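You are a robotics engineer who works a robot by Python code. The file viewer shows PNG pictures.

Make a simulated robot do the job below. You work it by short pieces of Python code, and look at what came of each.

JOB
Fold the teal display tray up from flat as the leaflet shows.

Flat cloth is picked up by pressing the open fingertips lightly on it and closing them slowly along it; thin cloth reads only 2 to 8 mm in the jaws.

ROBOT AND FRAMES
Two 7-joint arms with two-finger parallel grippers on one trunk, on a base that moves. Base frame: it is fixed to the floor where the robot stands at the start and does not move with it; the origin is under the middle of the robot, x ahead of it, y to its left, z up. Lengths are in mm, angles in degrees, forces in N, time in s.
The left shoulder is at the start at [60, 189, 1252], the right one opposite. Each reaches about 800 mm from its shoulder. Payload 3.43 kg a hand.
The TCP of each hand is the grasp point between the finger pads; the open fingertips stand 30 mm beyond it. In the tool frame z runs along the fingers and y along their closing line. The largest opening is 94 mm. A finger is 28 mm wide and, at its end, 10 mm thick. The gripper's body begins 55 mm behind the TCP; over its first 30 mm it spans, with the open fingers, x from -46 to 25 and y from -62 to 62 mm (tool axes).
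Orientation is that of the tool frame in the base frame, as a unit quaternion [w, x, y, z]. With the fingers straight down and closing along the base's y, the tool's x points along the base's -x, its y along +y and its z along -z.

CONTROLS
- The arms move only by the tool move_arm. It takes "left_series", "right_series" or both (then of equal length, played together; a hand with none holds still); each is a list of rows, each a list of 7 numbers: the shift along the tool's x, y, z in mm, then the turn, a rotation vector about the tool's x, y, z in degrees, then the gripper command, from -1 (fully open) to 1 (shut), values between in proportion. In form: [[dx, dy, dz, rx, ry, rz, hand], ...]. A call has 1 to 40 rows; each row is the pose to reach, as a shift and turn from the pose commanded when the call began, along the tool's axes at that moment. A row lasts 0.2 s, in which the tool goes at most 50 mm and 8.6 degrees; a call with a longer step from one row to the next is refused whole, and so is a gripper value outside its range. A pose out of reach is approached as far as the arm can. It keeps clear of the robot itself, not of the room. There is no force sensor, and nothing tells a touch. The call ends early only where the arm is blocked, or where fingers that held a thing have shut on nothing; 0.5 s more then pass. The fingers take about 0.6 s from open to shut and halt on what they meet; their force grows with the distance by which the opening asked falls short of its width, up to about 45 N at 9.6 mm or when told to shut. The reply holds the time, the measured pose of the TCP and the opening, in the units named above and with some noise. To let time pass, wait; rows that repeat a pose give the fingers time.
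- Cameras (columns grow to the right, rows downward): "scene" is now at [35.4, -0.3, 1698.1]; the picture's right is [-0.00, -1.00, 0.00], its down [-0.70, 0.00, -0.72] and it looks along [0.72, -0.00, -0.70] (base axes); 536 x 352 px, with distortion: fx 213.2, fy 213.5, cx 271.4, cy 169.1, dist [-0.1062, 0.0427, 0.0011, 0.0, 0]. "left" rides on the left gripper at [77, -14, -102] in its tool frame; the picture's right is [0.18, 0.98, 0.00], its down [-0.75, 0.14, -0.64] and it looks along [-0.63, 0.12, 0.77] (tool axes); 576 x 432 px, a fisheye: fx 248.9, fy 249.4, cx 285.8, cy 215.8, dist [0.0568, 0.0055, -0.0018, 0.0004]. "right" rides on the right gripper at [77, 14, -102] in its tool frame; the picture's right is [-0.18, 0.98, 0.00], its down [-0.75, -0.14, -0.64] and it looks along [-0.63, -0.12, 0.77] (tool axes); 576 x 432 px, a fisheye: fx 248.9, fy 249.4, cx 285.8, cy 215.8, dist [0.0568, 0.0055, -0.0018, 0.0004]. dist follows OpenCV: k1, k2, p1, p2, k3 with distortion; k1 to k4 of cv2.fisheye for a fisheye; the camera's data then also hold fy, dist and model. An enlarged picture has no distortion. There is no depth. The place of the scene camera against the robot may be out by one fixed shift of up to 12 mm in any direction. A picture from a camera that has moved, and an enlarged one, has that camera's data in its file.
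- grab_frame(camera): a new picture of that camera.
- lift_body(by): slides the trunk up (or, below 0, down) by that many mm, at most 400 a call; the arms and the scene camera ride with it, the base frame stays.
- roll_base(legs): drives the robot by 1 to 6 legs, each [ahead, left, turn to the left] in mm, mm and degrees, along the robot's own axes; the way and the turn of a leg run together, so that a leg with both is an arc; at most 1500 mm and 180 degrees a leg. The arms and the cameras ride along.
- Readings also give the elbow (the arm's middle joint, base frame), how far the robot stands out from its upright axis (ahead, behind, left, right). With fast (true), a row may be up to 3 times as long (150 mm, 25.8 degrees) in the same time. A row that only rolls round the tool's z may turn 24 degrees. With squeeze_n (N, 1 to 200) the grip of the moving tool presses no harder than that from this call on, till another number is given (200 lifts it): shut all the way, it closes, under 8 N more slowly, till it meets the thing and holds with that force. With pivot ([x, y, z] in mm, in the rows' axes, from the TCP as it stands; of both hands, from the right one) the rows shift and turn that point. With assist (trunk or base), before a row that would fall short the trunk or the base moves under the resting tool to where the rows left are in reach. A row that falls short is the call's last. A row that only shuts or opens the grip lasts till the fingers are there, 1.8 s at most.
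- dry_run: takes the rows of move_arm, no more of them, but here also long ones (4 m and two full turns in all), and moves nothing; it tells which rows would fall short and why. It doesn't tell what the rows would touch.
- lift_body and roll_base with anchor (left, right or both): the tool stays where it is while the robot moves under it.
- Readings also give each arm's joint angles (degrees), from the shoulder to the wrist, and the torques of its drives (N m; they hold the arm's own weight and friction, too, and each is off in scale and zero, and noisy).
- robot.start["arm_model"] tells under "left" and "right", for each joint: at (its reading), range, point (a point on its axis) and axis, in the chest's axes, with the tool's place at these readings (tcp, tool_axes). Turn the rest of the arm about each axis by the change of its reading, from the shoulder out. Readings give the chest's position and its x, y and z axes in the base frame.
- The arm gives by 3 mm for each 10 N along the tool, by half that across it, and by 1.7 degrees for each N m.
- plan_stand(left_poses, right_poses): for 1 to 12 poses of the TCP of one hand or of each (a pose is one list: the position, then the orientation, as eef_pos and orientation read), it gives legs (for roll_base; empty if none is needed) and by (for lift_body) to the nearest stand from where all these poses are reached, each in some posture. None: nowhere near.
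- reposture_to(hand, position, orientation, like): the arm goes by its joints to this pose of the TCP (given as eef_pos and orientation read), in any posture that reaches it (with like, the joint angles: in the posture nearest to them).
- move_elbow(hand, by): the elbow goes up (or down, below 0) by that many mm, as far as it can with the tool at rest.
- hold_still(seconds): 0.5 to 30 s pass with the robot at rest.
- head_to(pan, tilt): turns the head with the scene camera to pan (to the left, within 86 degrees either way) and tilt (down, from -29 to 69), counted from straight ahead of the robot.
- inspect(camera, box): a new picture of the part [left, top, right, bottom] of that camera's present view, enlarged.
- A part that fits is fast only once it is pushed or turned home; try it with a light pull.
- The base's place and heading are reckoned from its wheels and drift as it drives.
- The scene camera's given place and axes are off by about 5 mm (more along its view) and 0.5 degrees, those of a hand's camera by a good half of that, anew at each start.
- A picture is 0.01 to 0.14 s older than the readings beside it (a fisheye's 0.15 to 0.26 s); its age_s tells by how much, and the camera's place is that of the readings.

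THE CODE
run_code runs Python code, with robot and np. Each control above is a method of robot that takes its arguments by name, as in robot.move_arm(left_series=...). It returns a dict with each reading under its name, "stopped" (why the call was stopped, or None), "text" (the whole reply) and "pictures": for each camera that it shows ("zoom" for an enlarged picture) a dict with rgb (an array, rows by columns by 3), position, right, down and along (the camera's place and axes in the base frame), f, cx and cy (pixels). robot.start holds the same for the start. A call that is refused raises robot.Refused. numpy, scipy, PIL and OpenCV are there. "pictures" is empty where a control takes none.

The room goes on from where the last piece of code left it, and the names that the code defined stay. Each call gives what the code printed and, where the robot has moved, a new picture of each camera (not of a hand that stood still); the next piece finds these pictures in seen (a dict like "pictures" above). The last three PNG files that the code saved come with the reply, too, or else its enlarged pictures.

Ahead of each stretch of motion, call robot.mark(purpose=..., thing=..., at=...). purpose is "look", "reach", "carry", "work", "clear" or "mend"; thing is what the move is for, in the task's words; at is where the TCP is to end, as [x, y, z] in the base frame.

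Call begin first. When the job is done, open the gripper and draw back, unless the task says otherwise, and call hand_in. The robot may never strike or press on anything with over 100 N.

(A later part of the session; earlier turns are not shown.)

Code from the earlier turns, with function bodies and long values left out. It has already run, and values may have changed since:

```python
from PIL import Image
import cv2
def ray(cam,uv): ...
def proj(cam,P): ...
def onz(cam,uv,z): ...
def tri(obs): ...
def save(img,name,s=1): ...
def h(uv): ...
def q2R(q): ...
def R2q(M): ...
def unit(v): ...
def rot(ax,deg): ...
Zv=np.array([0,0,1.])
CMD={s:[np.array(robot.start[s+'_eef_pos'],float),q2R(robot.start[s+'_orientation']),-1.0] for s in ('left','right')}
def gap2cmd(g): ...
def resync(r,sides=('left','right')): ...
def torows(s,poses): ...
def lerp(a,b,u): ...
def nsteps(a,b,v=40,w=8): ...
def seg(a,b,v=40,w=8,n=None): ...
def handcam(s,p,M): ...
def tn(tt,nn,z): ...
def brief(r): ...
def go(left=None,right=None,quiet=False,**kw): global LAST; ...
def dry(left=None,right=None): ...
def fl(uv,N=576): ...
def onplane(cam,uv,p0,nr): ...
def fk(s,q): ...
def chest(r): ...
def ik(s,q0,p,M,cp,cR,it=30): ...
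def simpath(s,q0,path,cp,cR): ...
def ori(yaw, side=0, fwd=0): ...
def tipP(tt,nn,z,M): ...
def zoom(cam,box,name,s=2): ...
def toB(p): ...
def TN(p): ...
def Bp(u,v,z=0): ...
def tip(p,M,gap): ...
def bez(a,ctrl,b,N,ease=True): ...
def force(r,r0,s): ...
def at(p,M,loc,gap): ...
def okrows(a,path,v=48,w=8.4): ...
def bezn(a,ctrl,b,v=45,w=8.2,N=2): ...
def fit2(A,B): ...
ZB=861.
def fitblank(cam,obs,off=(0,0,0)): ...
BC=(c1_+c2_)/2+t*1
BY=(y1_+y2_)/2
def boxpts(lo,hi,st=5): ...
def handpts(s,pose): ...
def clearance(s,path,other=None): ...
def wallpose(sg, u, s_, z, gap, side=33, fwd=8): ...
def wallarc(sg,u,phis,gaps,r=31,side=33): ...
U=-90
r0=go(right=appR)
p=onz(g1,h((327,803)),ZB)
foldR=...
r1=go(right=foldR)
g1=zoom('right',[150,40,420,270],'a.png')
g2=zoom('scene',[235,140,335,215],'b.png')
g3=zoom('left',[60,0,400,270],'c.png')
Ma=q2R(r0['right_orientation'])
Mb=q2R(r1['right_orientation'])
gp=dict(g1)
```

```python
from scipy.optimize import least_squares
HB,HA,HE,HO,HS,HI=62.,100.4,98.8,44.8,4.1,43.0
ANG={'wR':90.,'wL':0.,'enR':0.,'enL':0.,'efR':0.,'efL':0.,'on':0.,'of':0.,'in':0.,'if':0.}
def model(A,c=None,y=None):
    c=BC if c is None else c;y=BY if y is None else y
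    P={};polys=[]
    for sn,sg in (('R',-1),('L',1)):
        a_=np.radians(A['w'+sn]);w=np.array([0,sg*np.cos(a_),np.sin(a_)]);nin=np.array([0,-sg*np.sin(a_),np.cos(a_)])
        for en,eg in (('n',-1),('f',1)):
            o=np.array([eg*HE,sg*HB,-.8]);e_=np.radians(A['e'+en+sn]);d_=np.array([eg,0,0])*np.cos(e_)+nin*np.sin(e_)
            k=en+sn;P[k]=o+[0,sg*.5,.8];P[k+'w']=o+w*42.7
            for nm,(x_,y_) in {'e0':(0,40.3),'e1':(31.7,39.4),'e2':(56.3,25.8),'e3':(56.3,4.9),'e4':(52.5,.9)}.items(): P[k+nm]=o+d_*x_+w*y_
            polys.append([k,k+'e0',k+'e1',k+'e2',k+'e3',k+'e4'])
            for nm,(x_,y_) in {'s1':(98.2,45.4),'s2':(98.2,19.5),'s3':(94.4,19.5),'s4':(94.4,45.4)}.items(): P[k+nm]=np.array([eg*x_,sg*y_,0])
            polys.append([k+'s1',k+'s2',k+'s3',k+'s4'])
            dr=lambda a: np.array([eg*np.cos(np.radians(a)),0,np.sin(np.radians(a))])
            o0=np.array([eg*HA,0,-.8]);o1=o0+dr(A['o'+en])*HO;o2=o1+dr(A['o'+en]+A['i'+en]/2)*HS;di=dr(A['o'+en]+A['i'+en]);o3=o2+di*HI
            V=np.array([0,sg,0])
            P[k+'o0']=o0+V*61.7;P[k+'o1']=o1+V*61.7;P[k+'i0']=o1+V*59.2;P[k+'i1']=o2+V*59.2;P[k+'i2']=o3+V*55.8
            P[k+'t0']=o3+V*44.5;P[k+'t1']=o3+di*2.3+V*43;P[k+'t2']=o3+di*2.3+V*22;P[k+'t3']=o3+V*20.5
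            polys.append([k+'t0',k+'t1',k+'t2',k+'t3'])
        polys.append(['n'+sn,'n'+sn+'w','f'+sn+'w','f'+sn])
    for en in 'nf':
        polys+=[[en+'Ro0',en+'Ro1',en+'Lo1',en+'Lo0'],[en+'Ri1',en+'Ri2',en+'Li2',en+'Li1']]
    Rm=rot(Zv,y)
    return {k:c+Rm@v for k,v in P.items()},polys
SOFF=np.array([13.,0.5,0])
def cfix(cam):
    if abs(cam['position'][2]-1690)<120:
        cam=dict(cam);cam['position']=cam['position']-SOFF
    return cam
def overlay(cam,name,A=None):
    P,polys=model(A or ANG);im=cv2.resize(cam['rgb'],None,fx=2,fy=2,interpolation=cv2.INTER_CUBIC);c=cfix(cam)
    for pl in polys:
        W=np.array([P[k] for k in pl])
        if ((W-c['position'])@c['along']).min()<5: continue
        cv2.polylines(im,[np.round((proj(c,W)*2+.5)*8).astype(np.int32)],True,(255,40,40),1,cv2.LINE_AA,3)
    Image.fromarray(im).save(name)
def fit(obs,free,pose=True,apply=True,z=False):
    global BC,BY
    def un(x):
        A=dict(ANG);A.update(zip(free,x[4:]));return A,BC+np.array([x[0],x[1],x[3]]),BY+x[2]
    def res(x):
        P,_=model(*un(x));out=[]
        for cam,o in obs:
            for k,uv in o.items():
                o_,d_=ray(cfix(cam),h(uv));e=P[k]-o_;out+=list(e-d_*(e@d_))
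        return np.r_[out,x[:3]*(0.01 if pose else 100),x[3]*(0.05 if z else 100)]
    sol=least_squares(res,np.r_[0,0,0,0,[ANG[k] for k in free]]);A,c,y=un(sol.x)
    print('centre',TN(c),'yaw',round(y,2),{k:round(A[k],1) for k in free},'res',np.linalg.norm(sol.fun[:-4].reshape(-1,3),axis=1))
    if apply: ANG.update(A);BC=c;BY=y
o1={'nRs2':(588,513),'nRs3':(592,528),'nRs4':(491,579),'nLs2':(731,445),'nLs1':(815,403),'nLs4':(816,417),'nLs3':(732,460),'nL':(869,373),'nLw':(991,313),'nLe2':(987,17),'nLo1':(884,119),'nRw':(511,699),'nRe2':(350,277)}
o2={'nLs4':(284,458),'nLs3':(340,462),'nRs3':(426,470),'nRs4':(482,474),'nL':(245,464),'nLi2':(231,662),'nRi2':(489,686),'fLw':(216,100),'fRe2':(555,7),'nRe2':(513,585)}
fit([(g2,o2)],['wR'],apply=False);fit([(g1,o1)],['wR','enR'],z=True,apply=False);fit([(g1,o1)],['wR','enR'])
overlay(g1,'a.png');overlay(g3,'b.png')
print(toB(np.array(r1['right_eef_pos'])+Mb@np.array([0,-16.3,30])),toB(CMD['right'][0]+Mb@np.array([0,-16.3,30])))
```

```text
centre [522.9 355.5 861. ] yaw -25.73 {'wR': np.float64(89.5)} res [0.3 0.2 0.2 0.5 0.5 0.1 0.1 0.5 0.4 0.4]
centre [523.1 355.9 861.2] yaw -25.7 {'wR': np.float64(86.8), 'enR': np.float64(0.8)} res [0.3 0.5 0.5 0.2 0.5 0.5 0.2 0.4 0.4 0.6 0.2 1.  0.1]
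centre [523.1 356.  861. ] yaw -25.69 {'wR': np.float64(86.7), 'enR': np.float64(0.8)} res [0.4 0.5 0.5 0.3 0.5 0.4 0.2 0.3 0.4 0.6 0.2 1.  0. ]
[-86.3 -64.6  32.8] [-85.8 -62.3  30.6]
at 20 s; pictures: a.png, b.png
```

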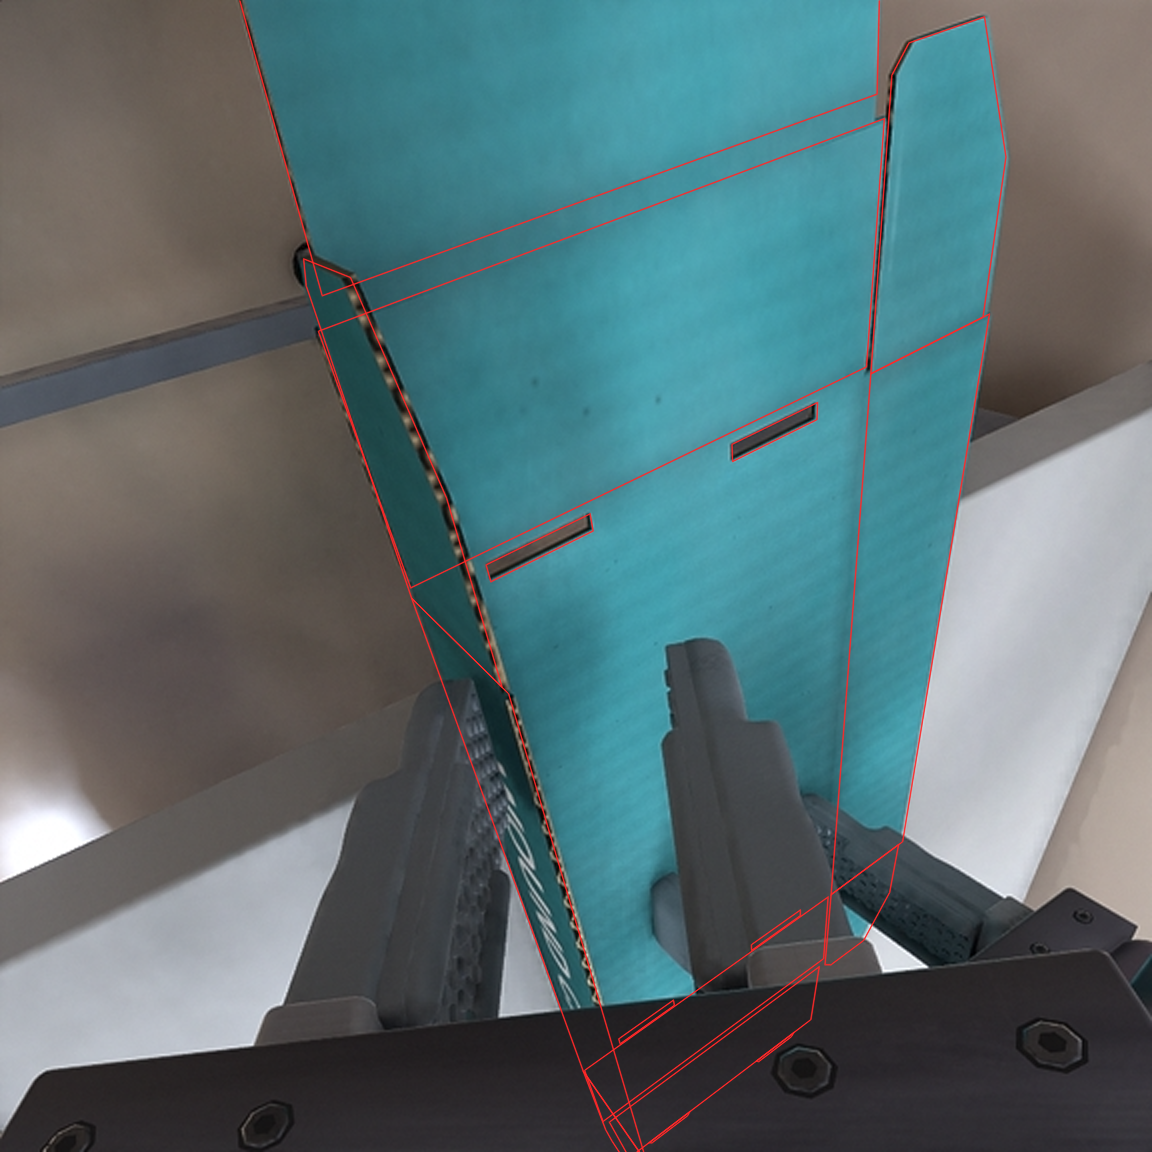

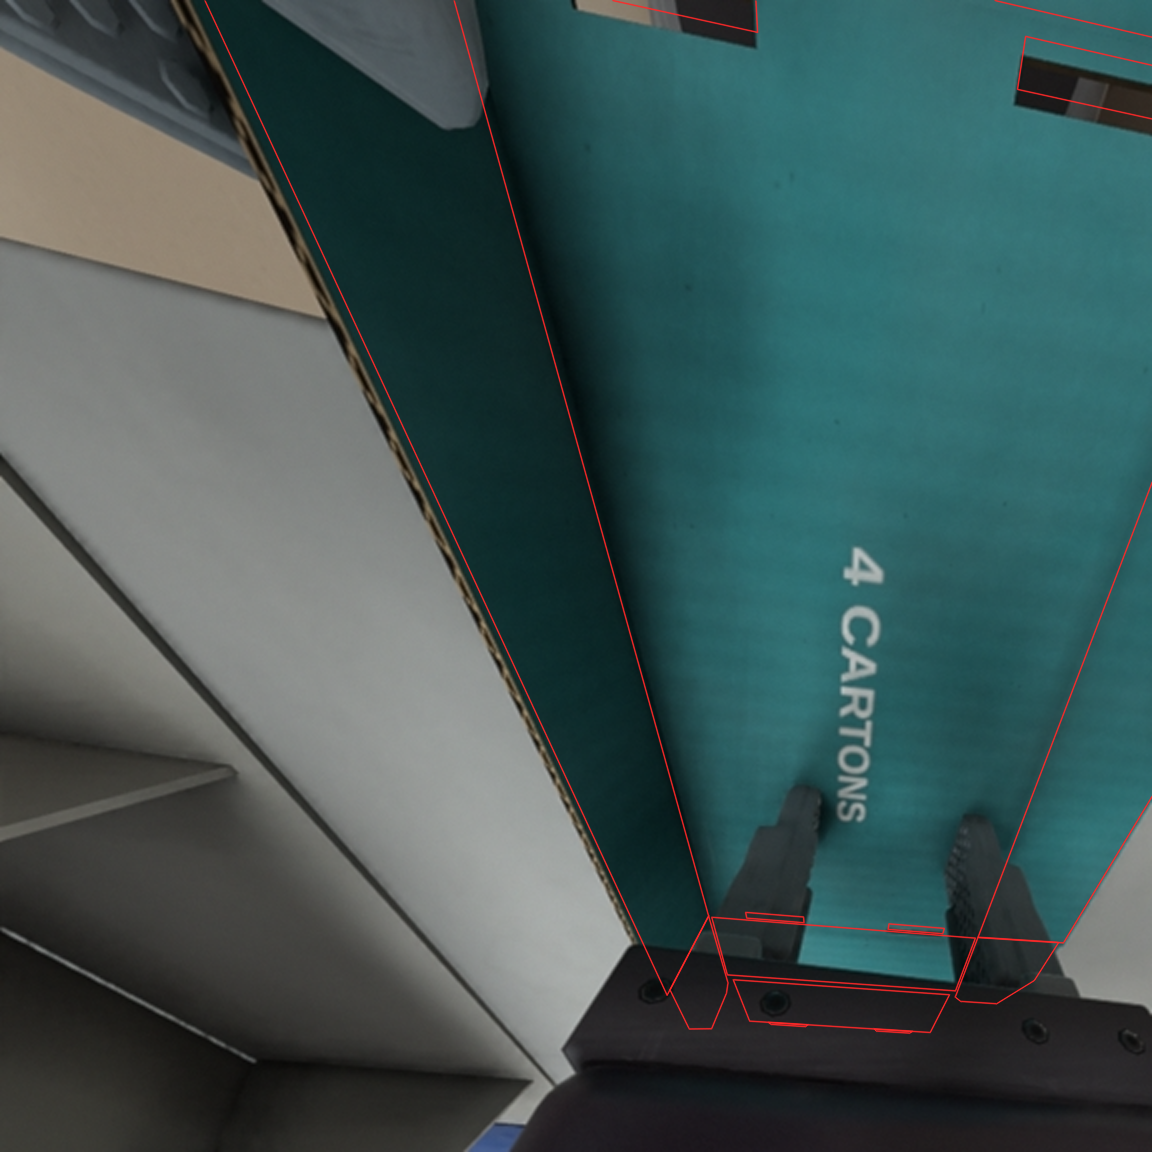

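```python
path=wallarc(-1,-86,[98,108,115,115,100,85,76],[32]*7)
robot.mark(purpose="work",thing="right long wall",at=path[-1][0].tolist())
r1=go(right=path)
g1=zoom('right',[150,40,420,270],'a.png');g2=zoom('scene',[235,140,335,215],'b.png');overlay(g1,'a.png')
```

```text
t=22.0 stopped=None
 left: [670.4  42.3 892.5] err=[ 0.8 -0.6  5.9] rerr=[-0.  -0.1 -0. ] gap=49.9 q=[-20.0, 62.3, 20.6, 68.0, -1.5, 26.1, 13.5] tq=[-2.01, -9.52, -4.42, -0.67, 0.51, -0.01, 0.28]
 right: [519.2  20.5 925.3] err=[ 0.5 -0.6  0.6] rerr=[-0.3  0.1 -0. ] gap=32.6 q=[-6.2, 23.2, 69.7, 81.3, 105.8, 31.6, -92.4] tq=[0.02, -12.01, -6.62, -1.84, 0.0, 0.82, -0.05]
at 22 s; pictures: scene, right, b.png, a.png
```

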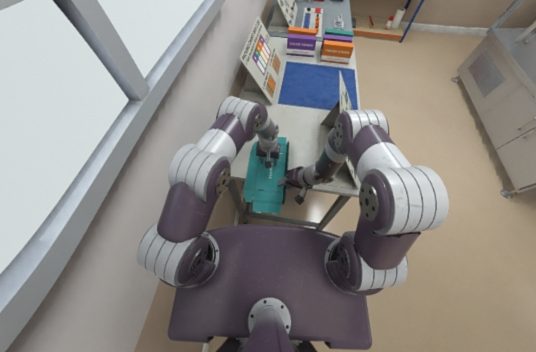

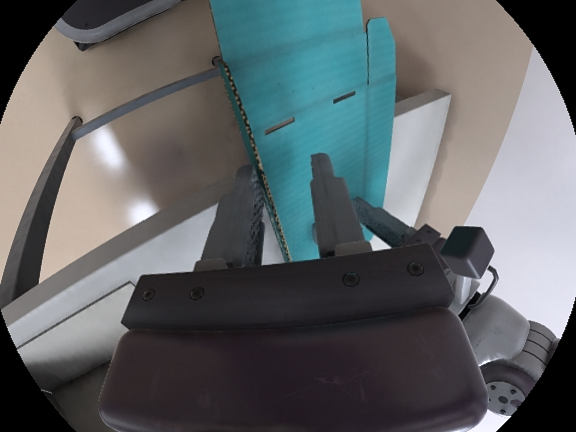

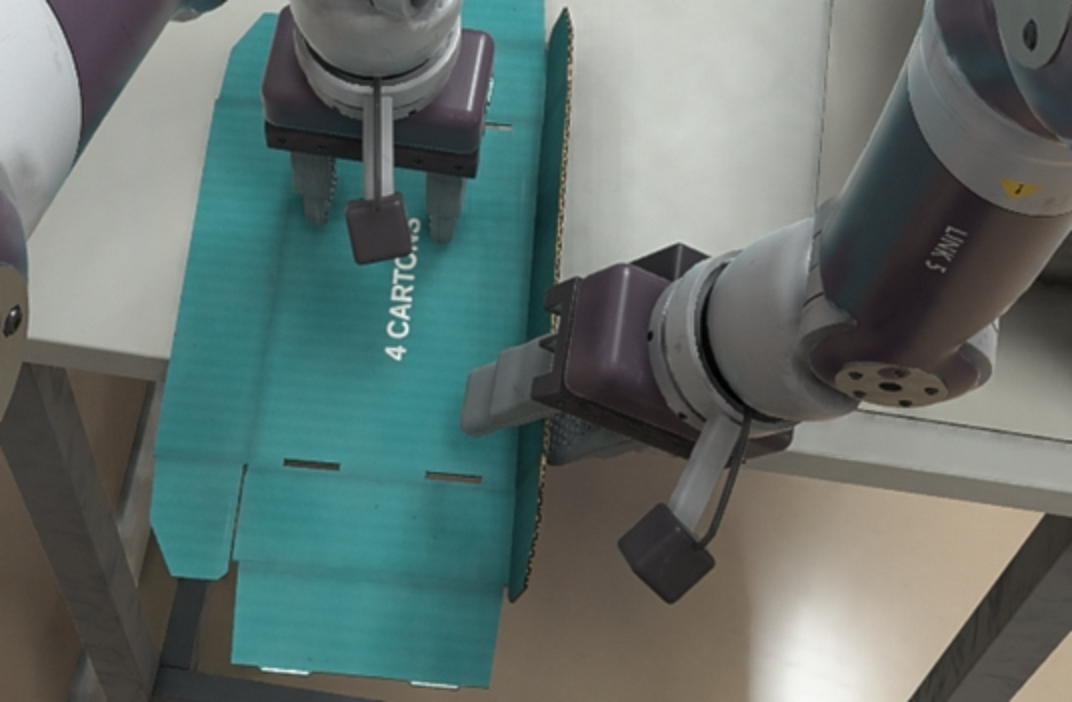

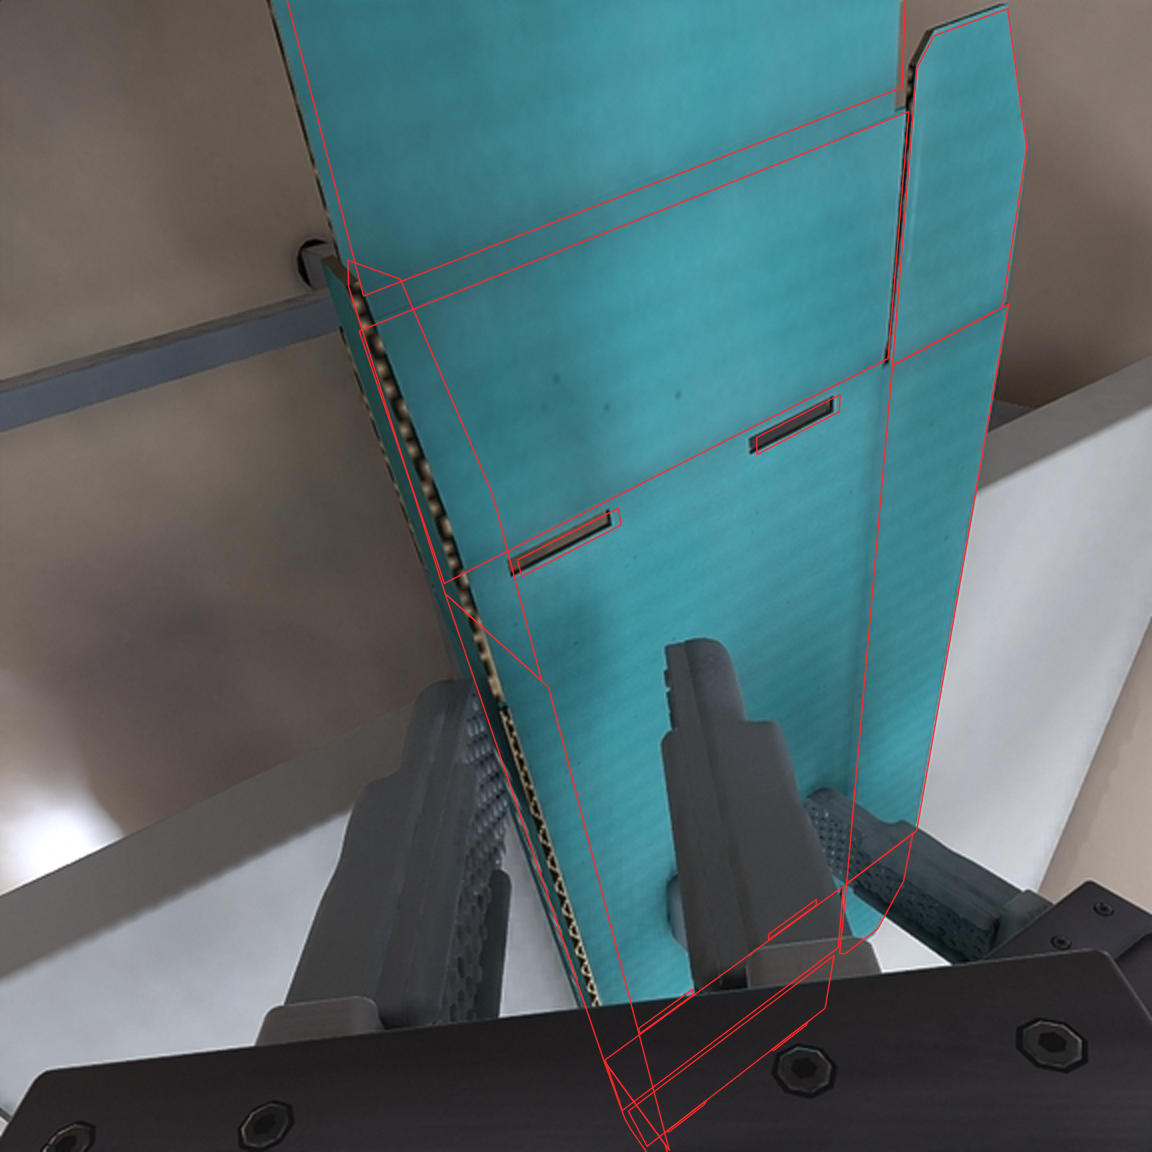

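```python
path=wallarc(-1,-86,[92,108,122,133,140],[32]*5)
clearance('right',path)
robot.mark(purpose="work",thing="right long wall",at=path[-1][0].tolist())
r1=go(right=path)
g0=zoom('right',[150,40,420,270],'c.png')
path=wallarc(-1,-86,[122,100,80,66],[32]*4)
r1=go(right=path)
g1=zoom('right',[150,40,420,270],'a.png');g2=zoom('scene',[235,140,335,215],'b.png')
```

```text
right min clear hand/leaf/table/wall [ 19.8  45.1  21.4 275. ] [4 0 4 4] q_end [-12.4  26.1  70.   77.2 110.7  31.  -90.8] ikerr 0.2
t=23.4 stopped=None
 left: [670.3  42.3 892.5] err=[ 0.7 -0.6  5.9] rerr=[-0.  -0.1 -0. ] gap=49.9 q=[-20.0, 62.4, 20.6, 67.9, -1.6, 26.1, 13.6] tq=[-2.44, -9.28, -4.45, -0.72, 0.67, 0.05, 0.22]
 right: [531.   46.9 916. ] err=[-1.2 -2.4  1.4] rerr=[-0.5  0.3 -0. ] gap=32.6 q=[-12.3, 25.2, 70.4, 77.5, 110.5, 30.4, -90.7] tq=[-1.64, -10.93, -7.03, -2.77, 0.06, 1.0, 0.04]
t=25.1 stopped=None
 left: [670.4  42.3 892.5] err=[ 0.8 -0.6  5.9] rerr=[-0.  -0.1 -0.2] gap=49.9 q=[-20.0, 62.3, 20.6, 68.0, -1.5, 26.1, 13.6] tq=[-1.81, -9.68, -4.49, -0.75, 0.52, -0.02, 0.24]
 right: [516.1  16.1 923.5] err=[-0.4 -0.4  0.6] rerr=[-0.2 -0.  -0.1] gap=32.6 q=[-5.1, 22.9, 70.5, 80.8, 104.7, 31.8, -92.2] tq=[-0.59, -11.19, -7.25, -1.98, 0.04, 0.54, 0.05]
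at 25 s; pictures: scene, right, c.png, a.png, b.png
```

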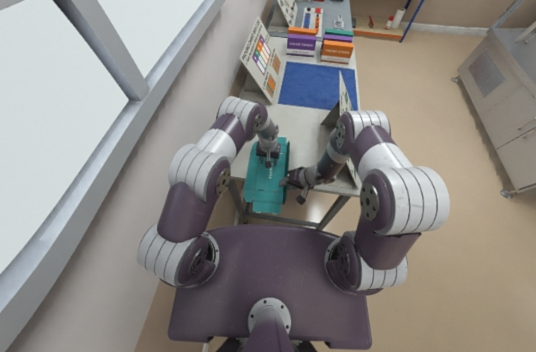

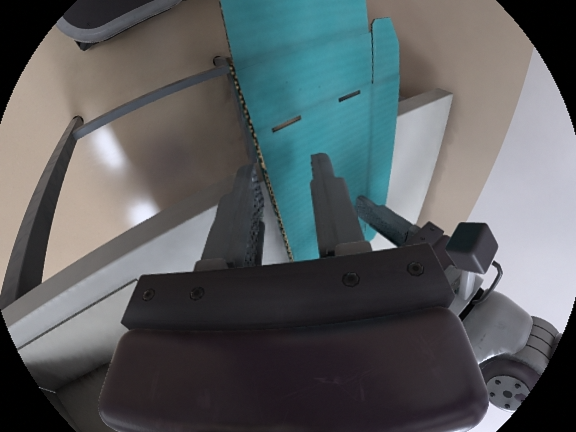

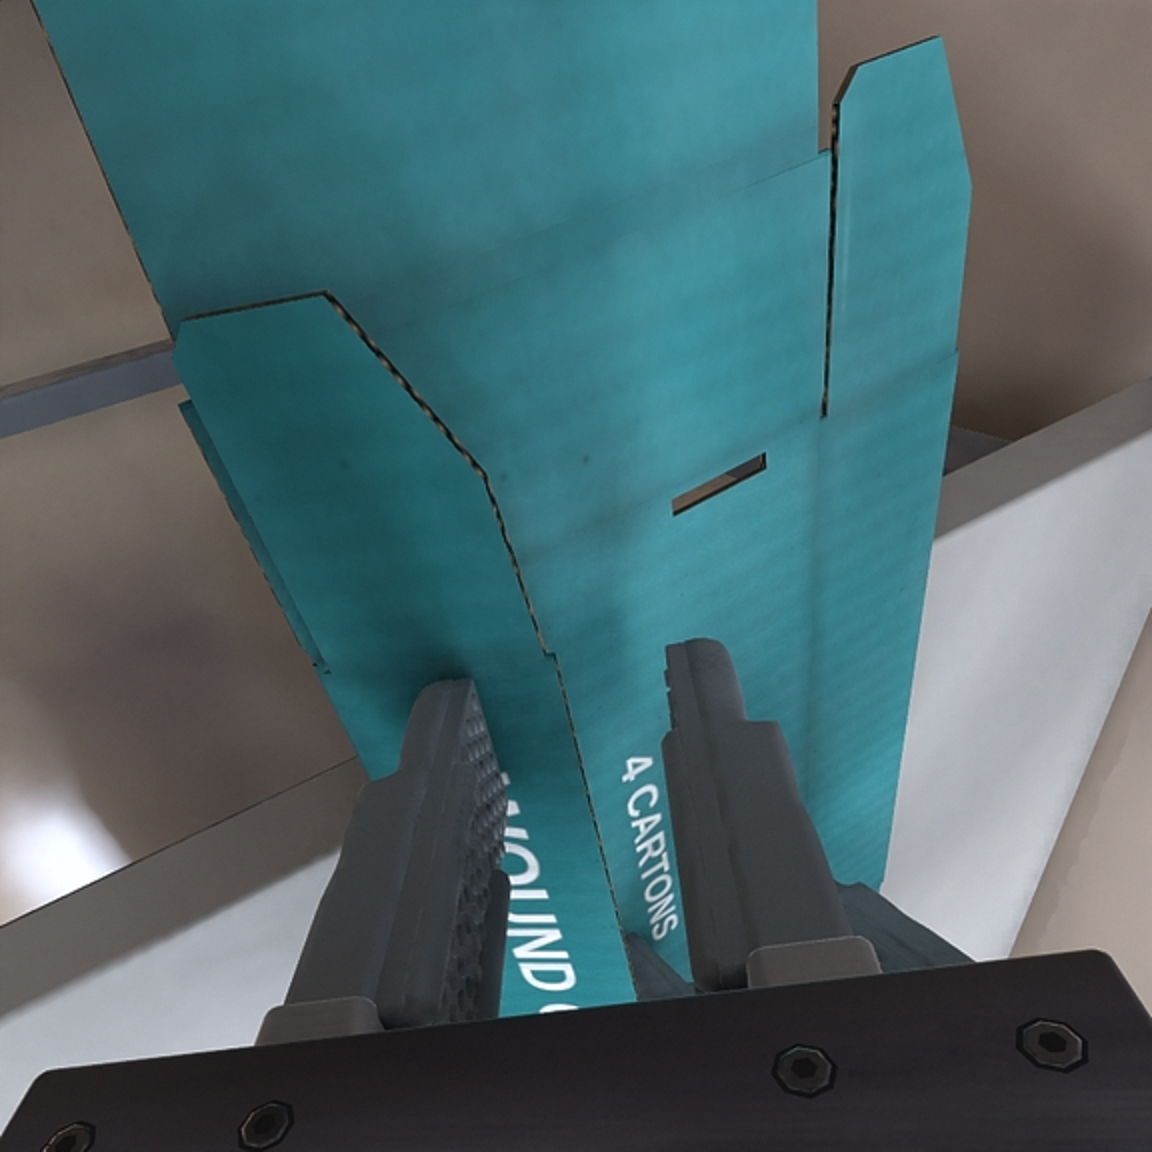

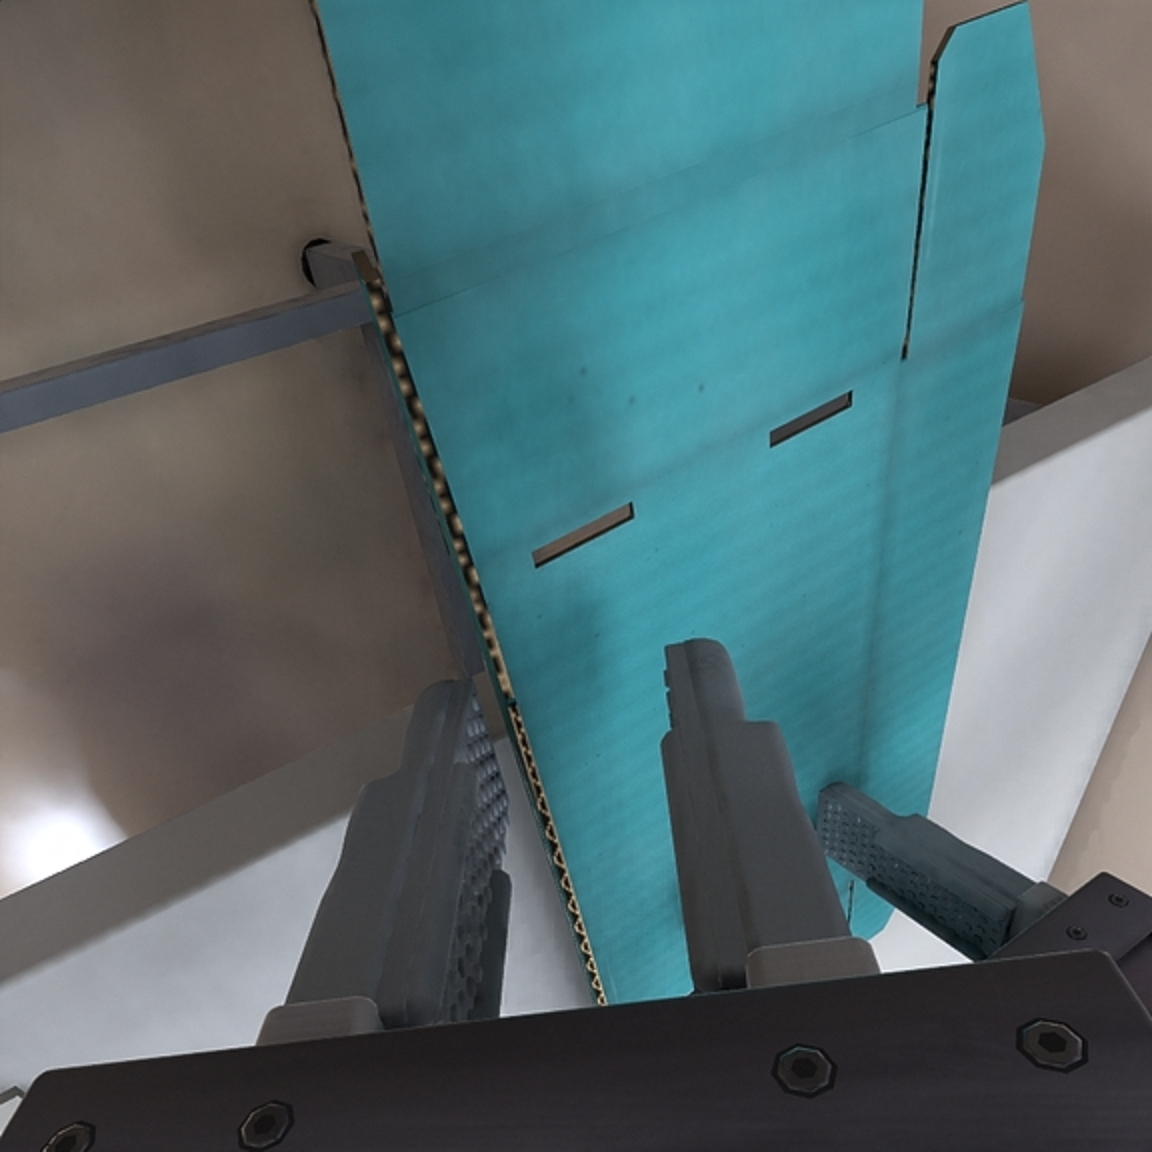

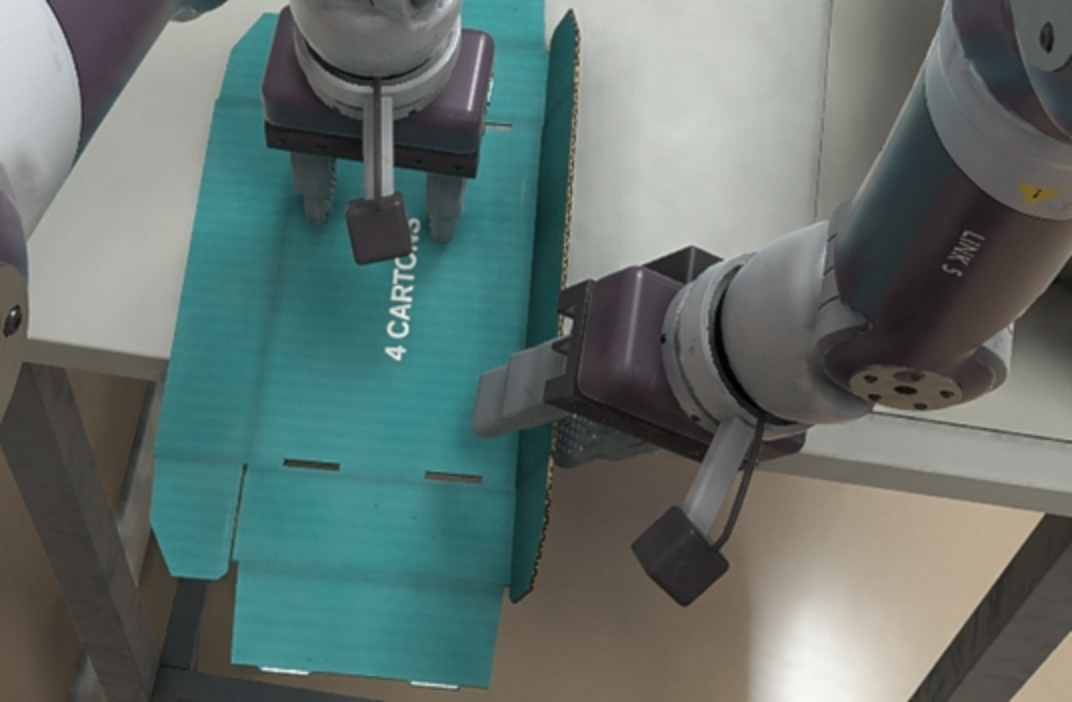

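```python
ANG['wR']=130
fit([(g0,{'nLs2':(672,501),'nLs1':(765,452),'nLs4':(766,467),'nLs3':(674,516),'nL':(824,417),'nLw':(959,350),'nLe2':(940,37),'nRo1':(178,406),'nRw':(556,654),'nRe2':(326,293)})],['wR','enR'],z=True,apply=False)
ANG['wR']=70
fit([(g1,{'nRs1':(533,553),'nRs2':(631,502),'nRs3':(634,517),'nRs4':(536,568),'nLs2':(770,433),'nLs1':(851,391),'nLs4':(852,405),'nLs3':(771,447),'nL':(905,359),'nLw':(1025,299),'nRw':(514,706),'nRe2':(372,280)})],['wR','enR'],z=True,apply=False)
print(toB(np.array(r1['right_eef_pos'])+q2R(r1['right_orientation'])@np.array([0,-16.3,30])))
```

```text
centre [521.6 355.2 861.7] yaw -25.64 {'wR': np.float64(141.4), 'enR': np.float64(1.4)} res [0.4 0.6 0.6 0.4 0.6 0.6 0.3 0.6 1.6 0.3]
centre [521.4 352.9 862.1] yaw -25.87 {'wR': np.float64(73.8), 'enR': np.float64(-0.2)} res [0.4 0.3 0.4 0.5 0.3 0.7 0.3 0.3 0.3 0.7 0.7 0.1]
[-86.1 -75.   28.7]
at 25 s; pictures: none, as the robot has not moved
```

```python
path=wallarc(-1,-86,[88,110,130,145],[32]*4,r=33)+[wallpose(-1,-86,-33,17,32),wallpose(-1,-86,-34.5,15,32)]
lp=[[CMD['left'][0],CMD['left'][1],gap2cmd(36)]]
clearance('right',path,lp);d=dry(right=path,left=lp);print(d)
if d.startswith('every'):
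    robot.mark(purpose="work",thing="right long wall",at=path[-1][0].tolist())
    r1=go(right=path,left=lp)
    g0=zoom('right',[150,40,420,270],'a.png');g3=zoom('left',[60,0,400,270],'c.png')
```

```text
right min clear hand/leaf/table/wall [  9.1  44.   18.2 264.2] [5 0 5 5] q_end [-14.4  27.   70.9  74.9 112.   30.5 -90. ] ikerr 0.2
every row is in reach
t=26.7 stopped=None
 left: [669.   42.1 893.2] err=[-0.6 -0.8  6.6] rerr=[ 0.2 -0.2 -0.5] gap=35.9 q=[-20.0, 62.6, 20.5, 67.7, -1.7, 26.2, 13.3] tq=[-2.18, -9.51, -4.21, -0.62, 0.7, 0.02, 0.2]
 right: [533.4  57.5 914.5] err=[-3.5 -1.5  4.9] rerr=[-0.5  0.5 -0. ] gap=32.8 q=[-14.3, 25.4, 71.1, 76.0, 111.1, 29.6, -89.2] tq=[-2.16, -9.83, -7.17, -3.53, 0.25, 1.21, -0.06]
at 28 s; pictures: scene, right, left, a.png, c.png
```

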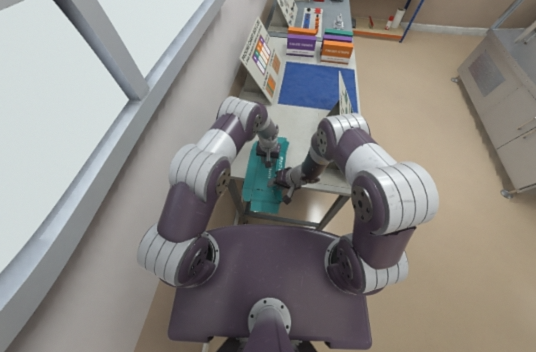

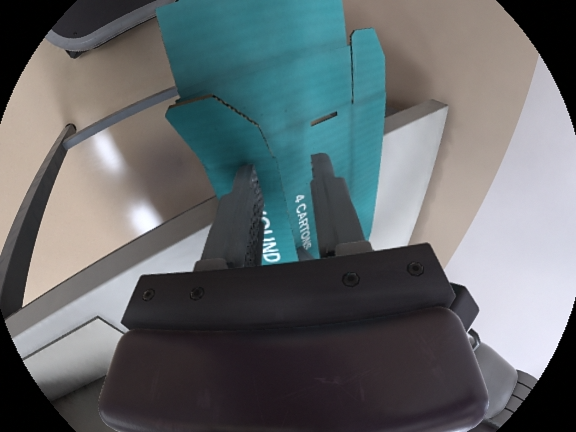

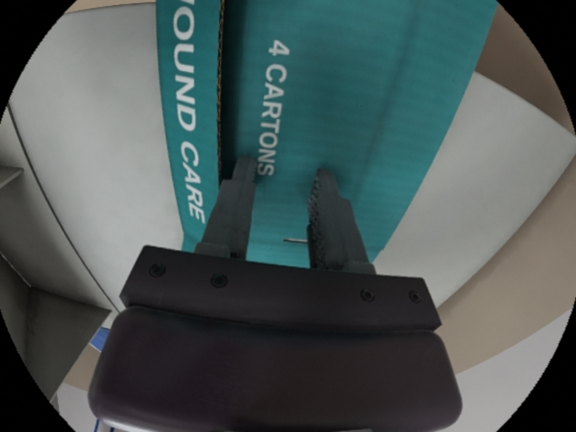

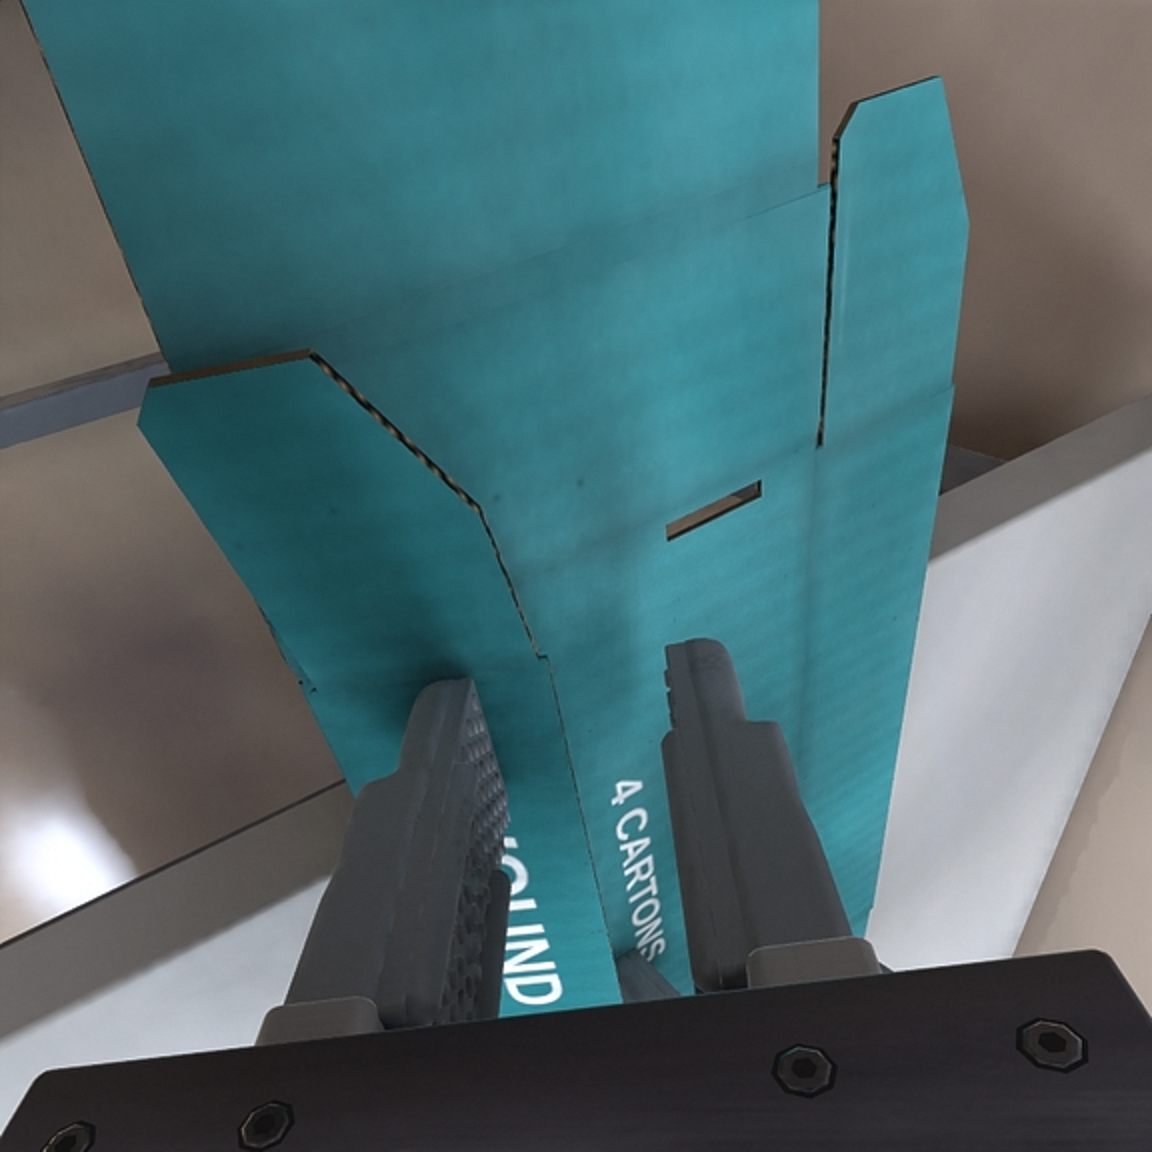

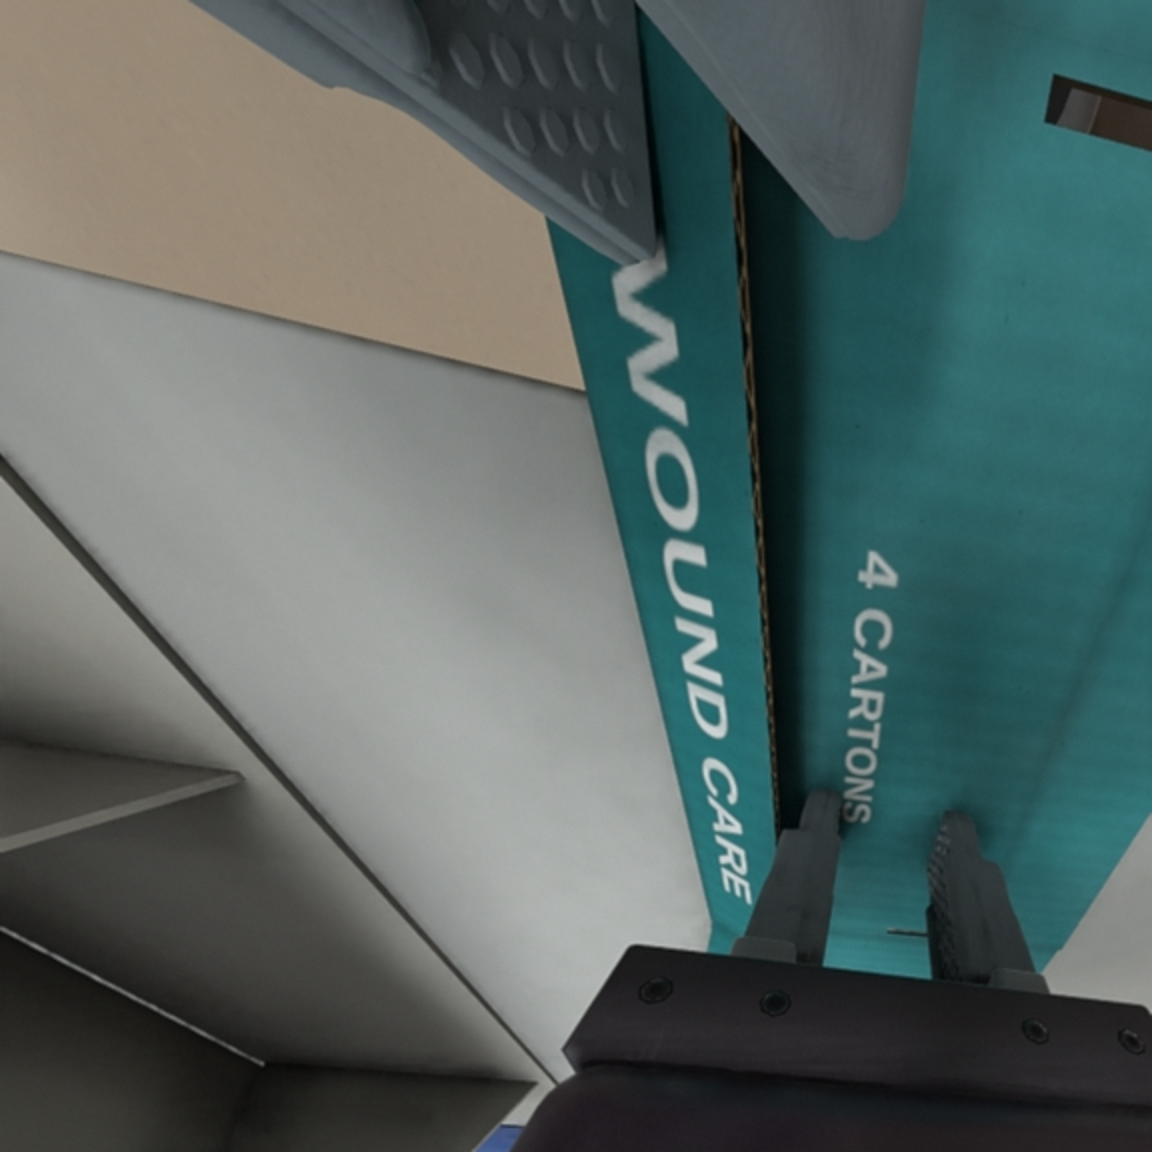

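```python
ANG['wR']=150
fit([(g0,{'nLs2':(666,526),'nLs1':(761,480),'nLs4':(761,495),'nLs3':(668,541),'nL':(820,446),'nLw':(955,384),'nLe2':(939,77),'nRw':(548,656),'nRe2':(312,353),'nRe3':(149,385),'nRe1':(479,507)})],['wR','enR'],z=True,apply=False)
path=wallarc(-1,-86,[140,120,98,78,68],[32]*5,r=33)
robot.mark(purpose="clear",thing="right long wall",at=path[-1][0].tolist())
r1=go(right=path)
g1=zoom('right',[150,40,420,270],'a.png');g2=zoom('scene',[235,140,335,215],'b.png')
```

```text
centre [521.8 358.8 860.5] yaw -27.24 {'wR': np.float64(148.7), 'enR': np.float64(-13.3)} res [0.7 0.6 0.6 0.6 0.6 0.9 0.5 1.3 0.1 0.1 0.4]
t=29.1 stopped=None
 left: [669.4  42.3 893.1] err=[-0.2 -0.6  6.5] rerr=[ 0.   0.1 -0.4] gap=35.9 q=[-20.1, 62.4, 20.5, 67.8, -1.4, 26.3, 13.2] tq=[-0.87, -9.59, -4.47, -0.83, 0.24, -0.17, 0.25]
 right: [516.9  15.5 924.4] err=[ 0.3 -1.3 -0.8] rerr=[-0.1 -0.1  0.1] gap=32.7 q=[-5.3, 22.2, 71.1, 80.2, 103.9, 31.7, -91.1] tq=[-0.55, -11.48, -6.79, -2.16, 0.12, 0.51, -0.05]
at 29 s; pictures: scene, right, a.png, b.png
```

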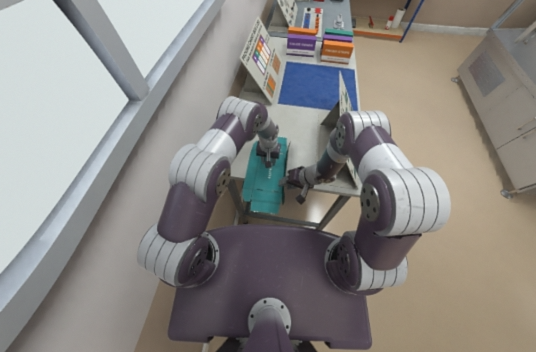

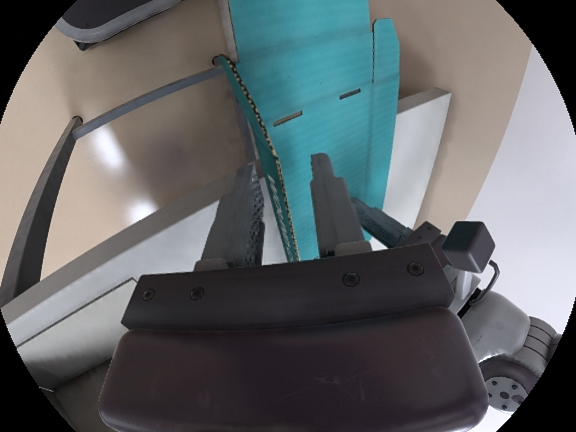

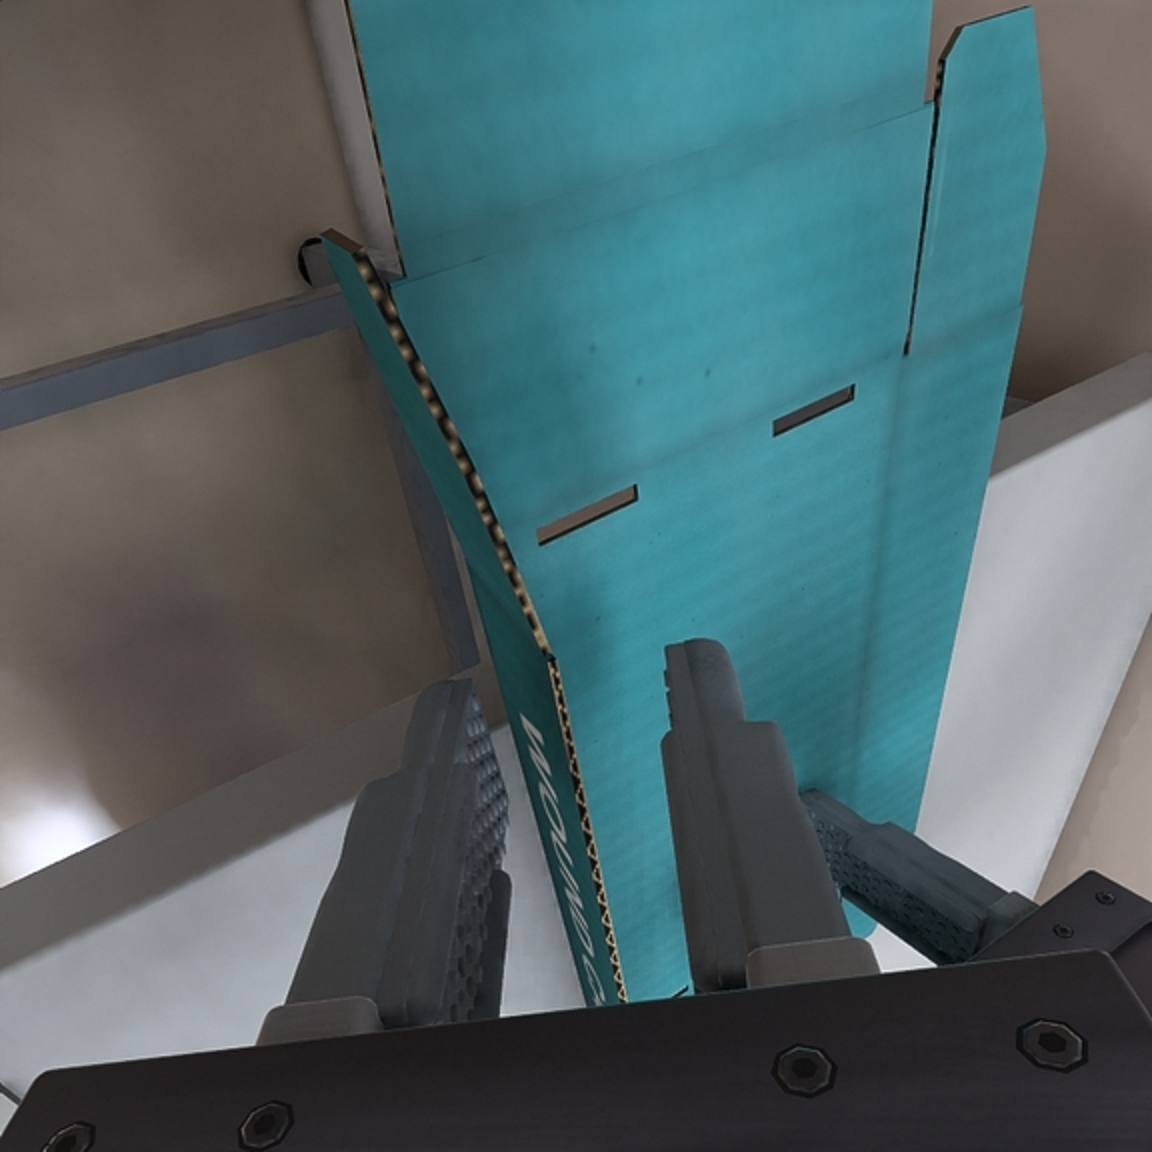

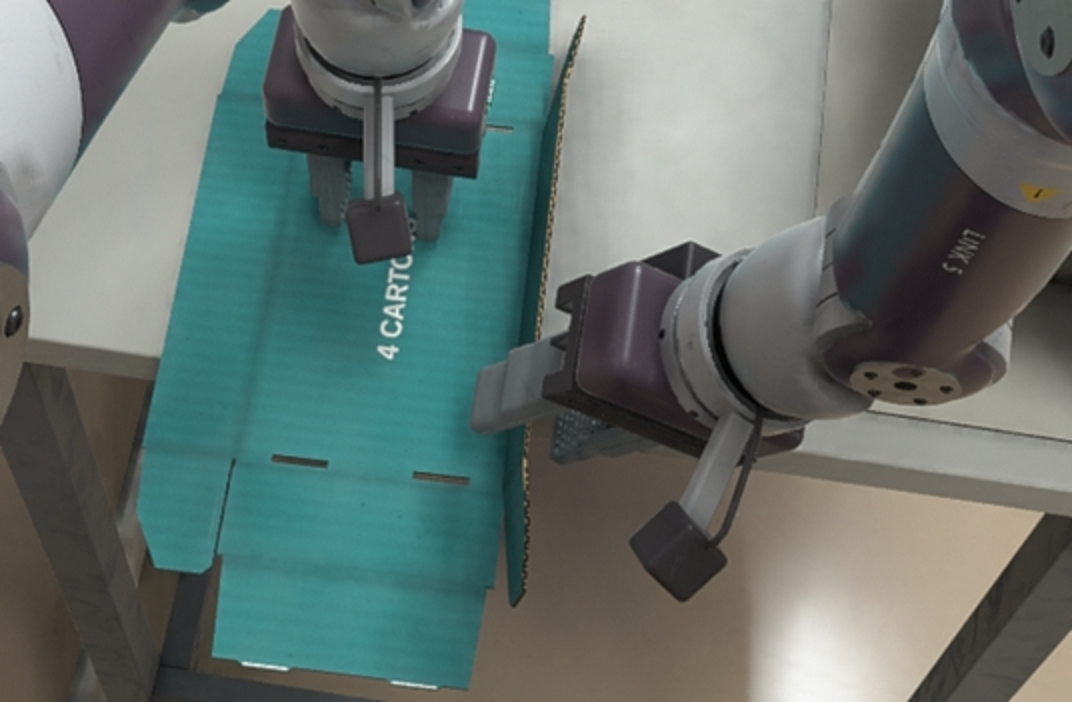

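```python
ANG['wR']=82
fit([(g2,{'nLs4':(272,454),'nLs3':(328,460),'nRs3':(414,471),'nRs4':(469,478),'nL':(234,459),'nLi2':(212,656),'nRi2':(470,689),'fLw':(218,95),'fRe2':(585,17),'nLe2':(155,567),'nRo1':(495,588),'fRo1':(552,56)})],['efR'],apply=False)
o1={'nRs1':(537,529),'nRs2':(636,484),'nRs3':(639,500),'nRs4':(540,546),'nLs2':(773,423),'nLs1':(854,384),'nLs4':(855,398),'nLs3':(774,437),'nL':(907,355),'nLw':(1023,303),'nRw':(553,658),'nRe2':(361,254),'nRe3':(326,233)}
fit([(g1,o1)],['wR','enR'],z=True,apply=False);fit([(g1,o1)],['wR','enR'])
```

```text
centre [522.4 358.  861. ] yaw -27.48 {'efR': np.float64(-10.4)} res [0.  0.3 0.4 0.7 0.4 0.4 0.5 0.7 0.4 0.5 0.6 0.6]
centre [521.6 354.3 861.8] yaw -27.75 {'wR': np.float64(81.6), 'enR': np.float64(-8.5)} res [0.3 0.3 0.3 0.4 0.6 0.5 0.3 0.1 0.2 0.8 0.3 0.3 0.2]
centre [521.9 355.  861. ] yaw -27.75 {'wR': np.float64(81.2), 'enR': np.float64(-8.7)} res [0.2 0.4 0.2 0.3 0.6 0.4 0.4 0.2 0.3 1.2 0.5 0.1 0.2]
at 29 s; pictures: none, as the robot has not moved
```

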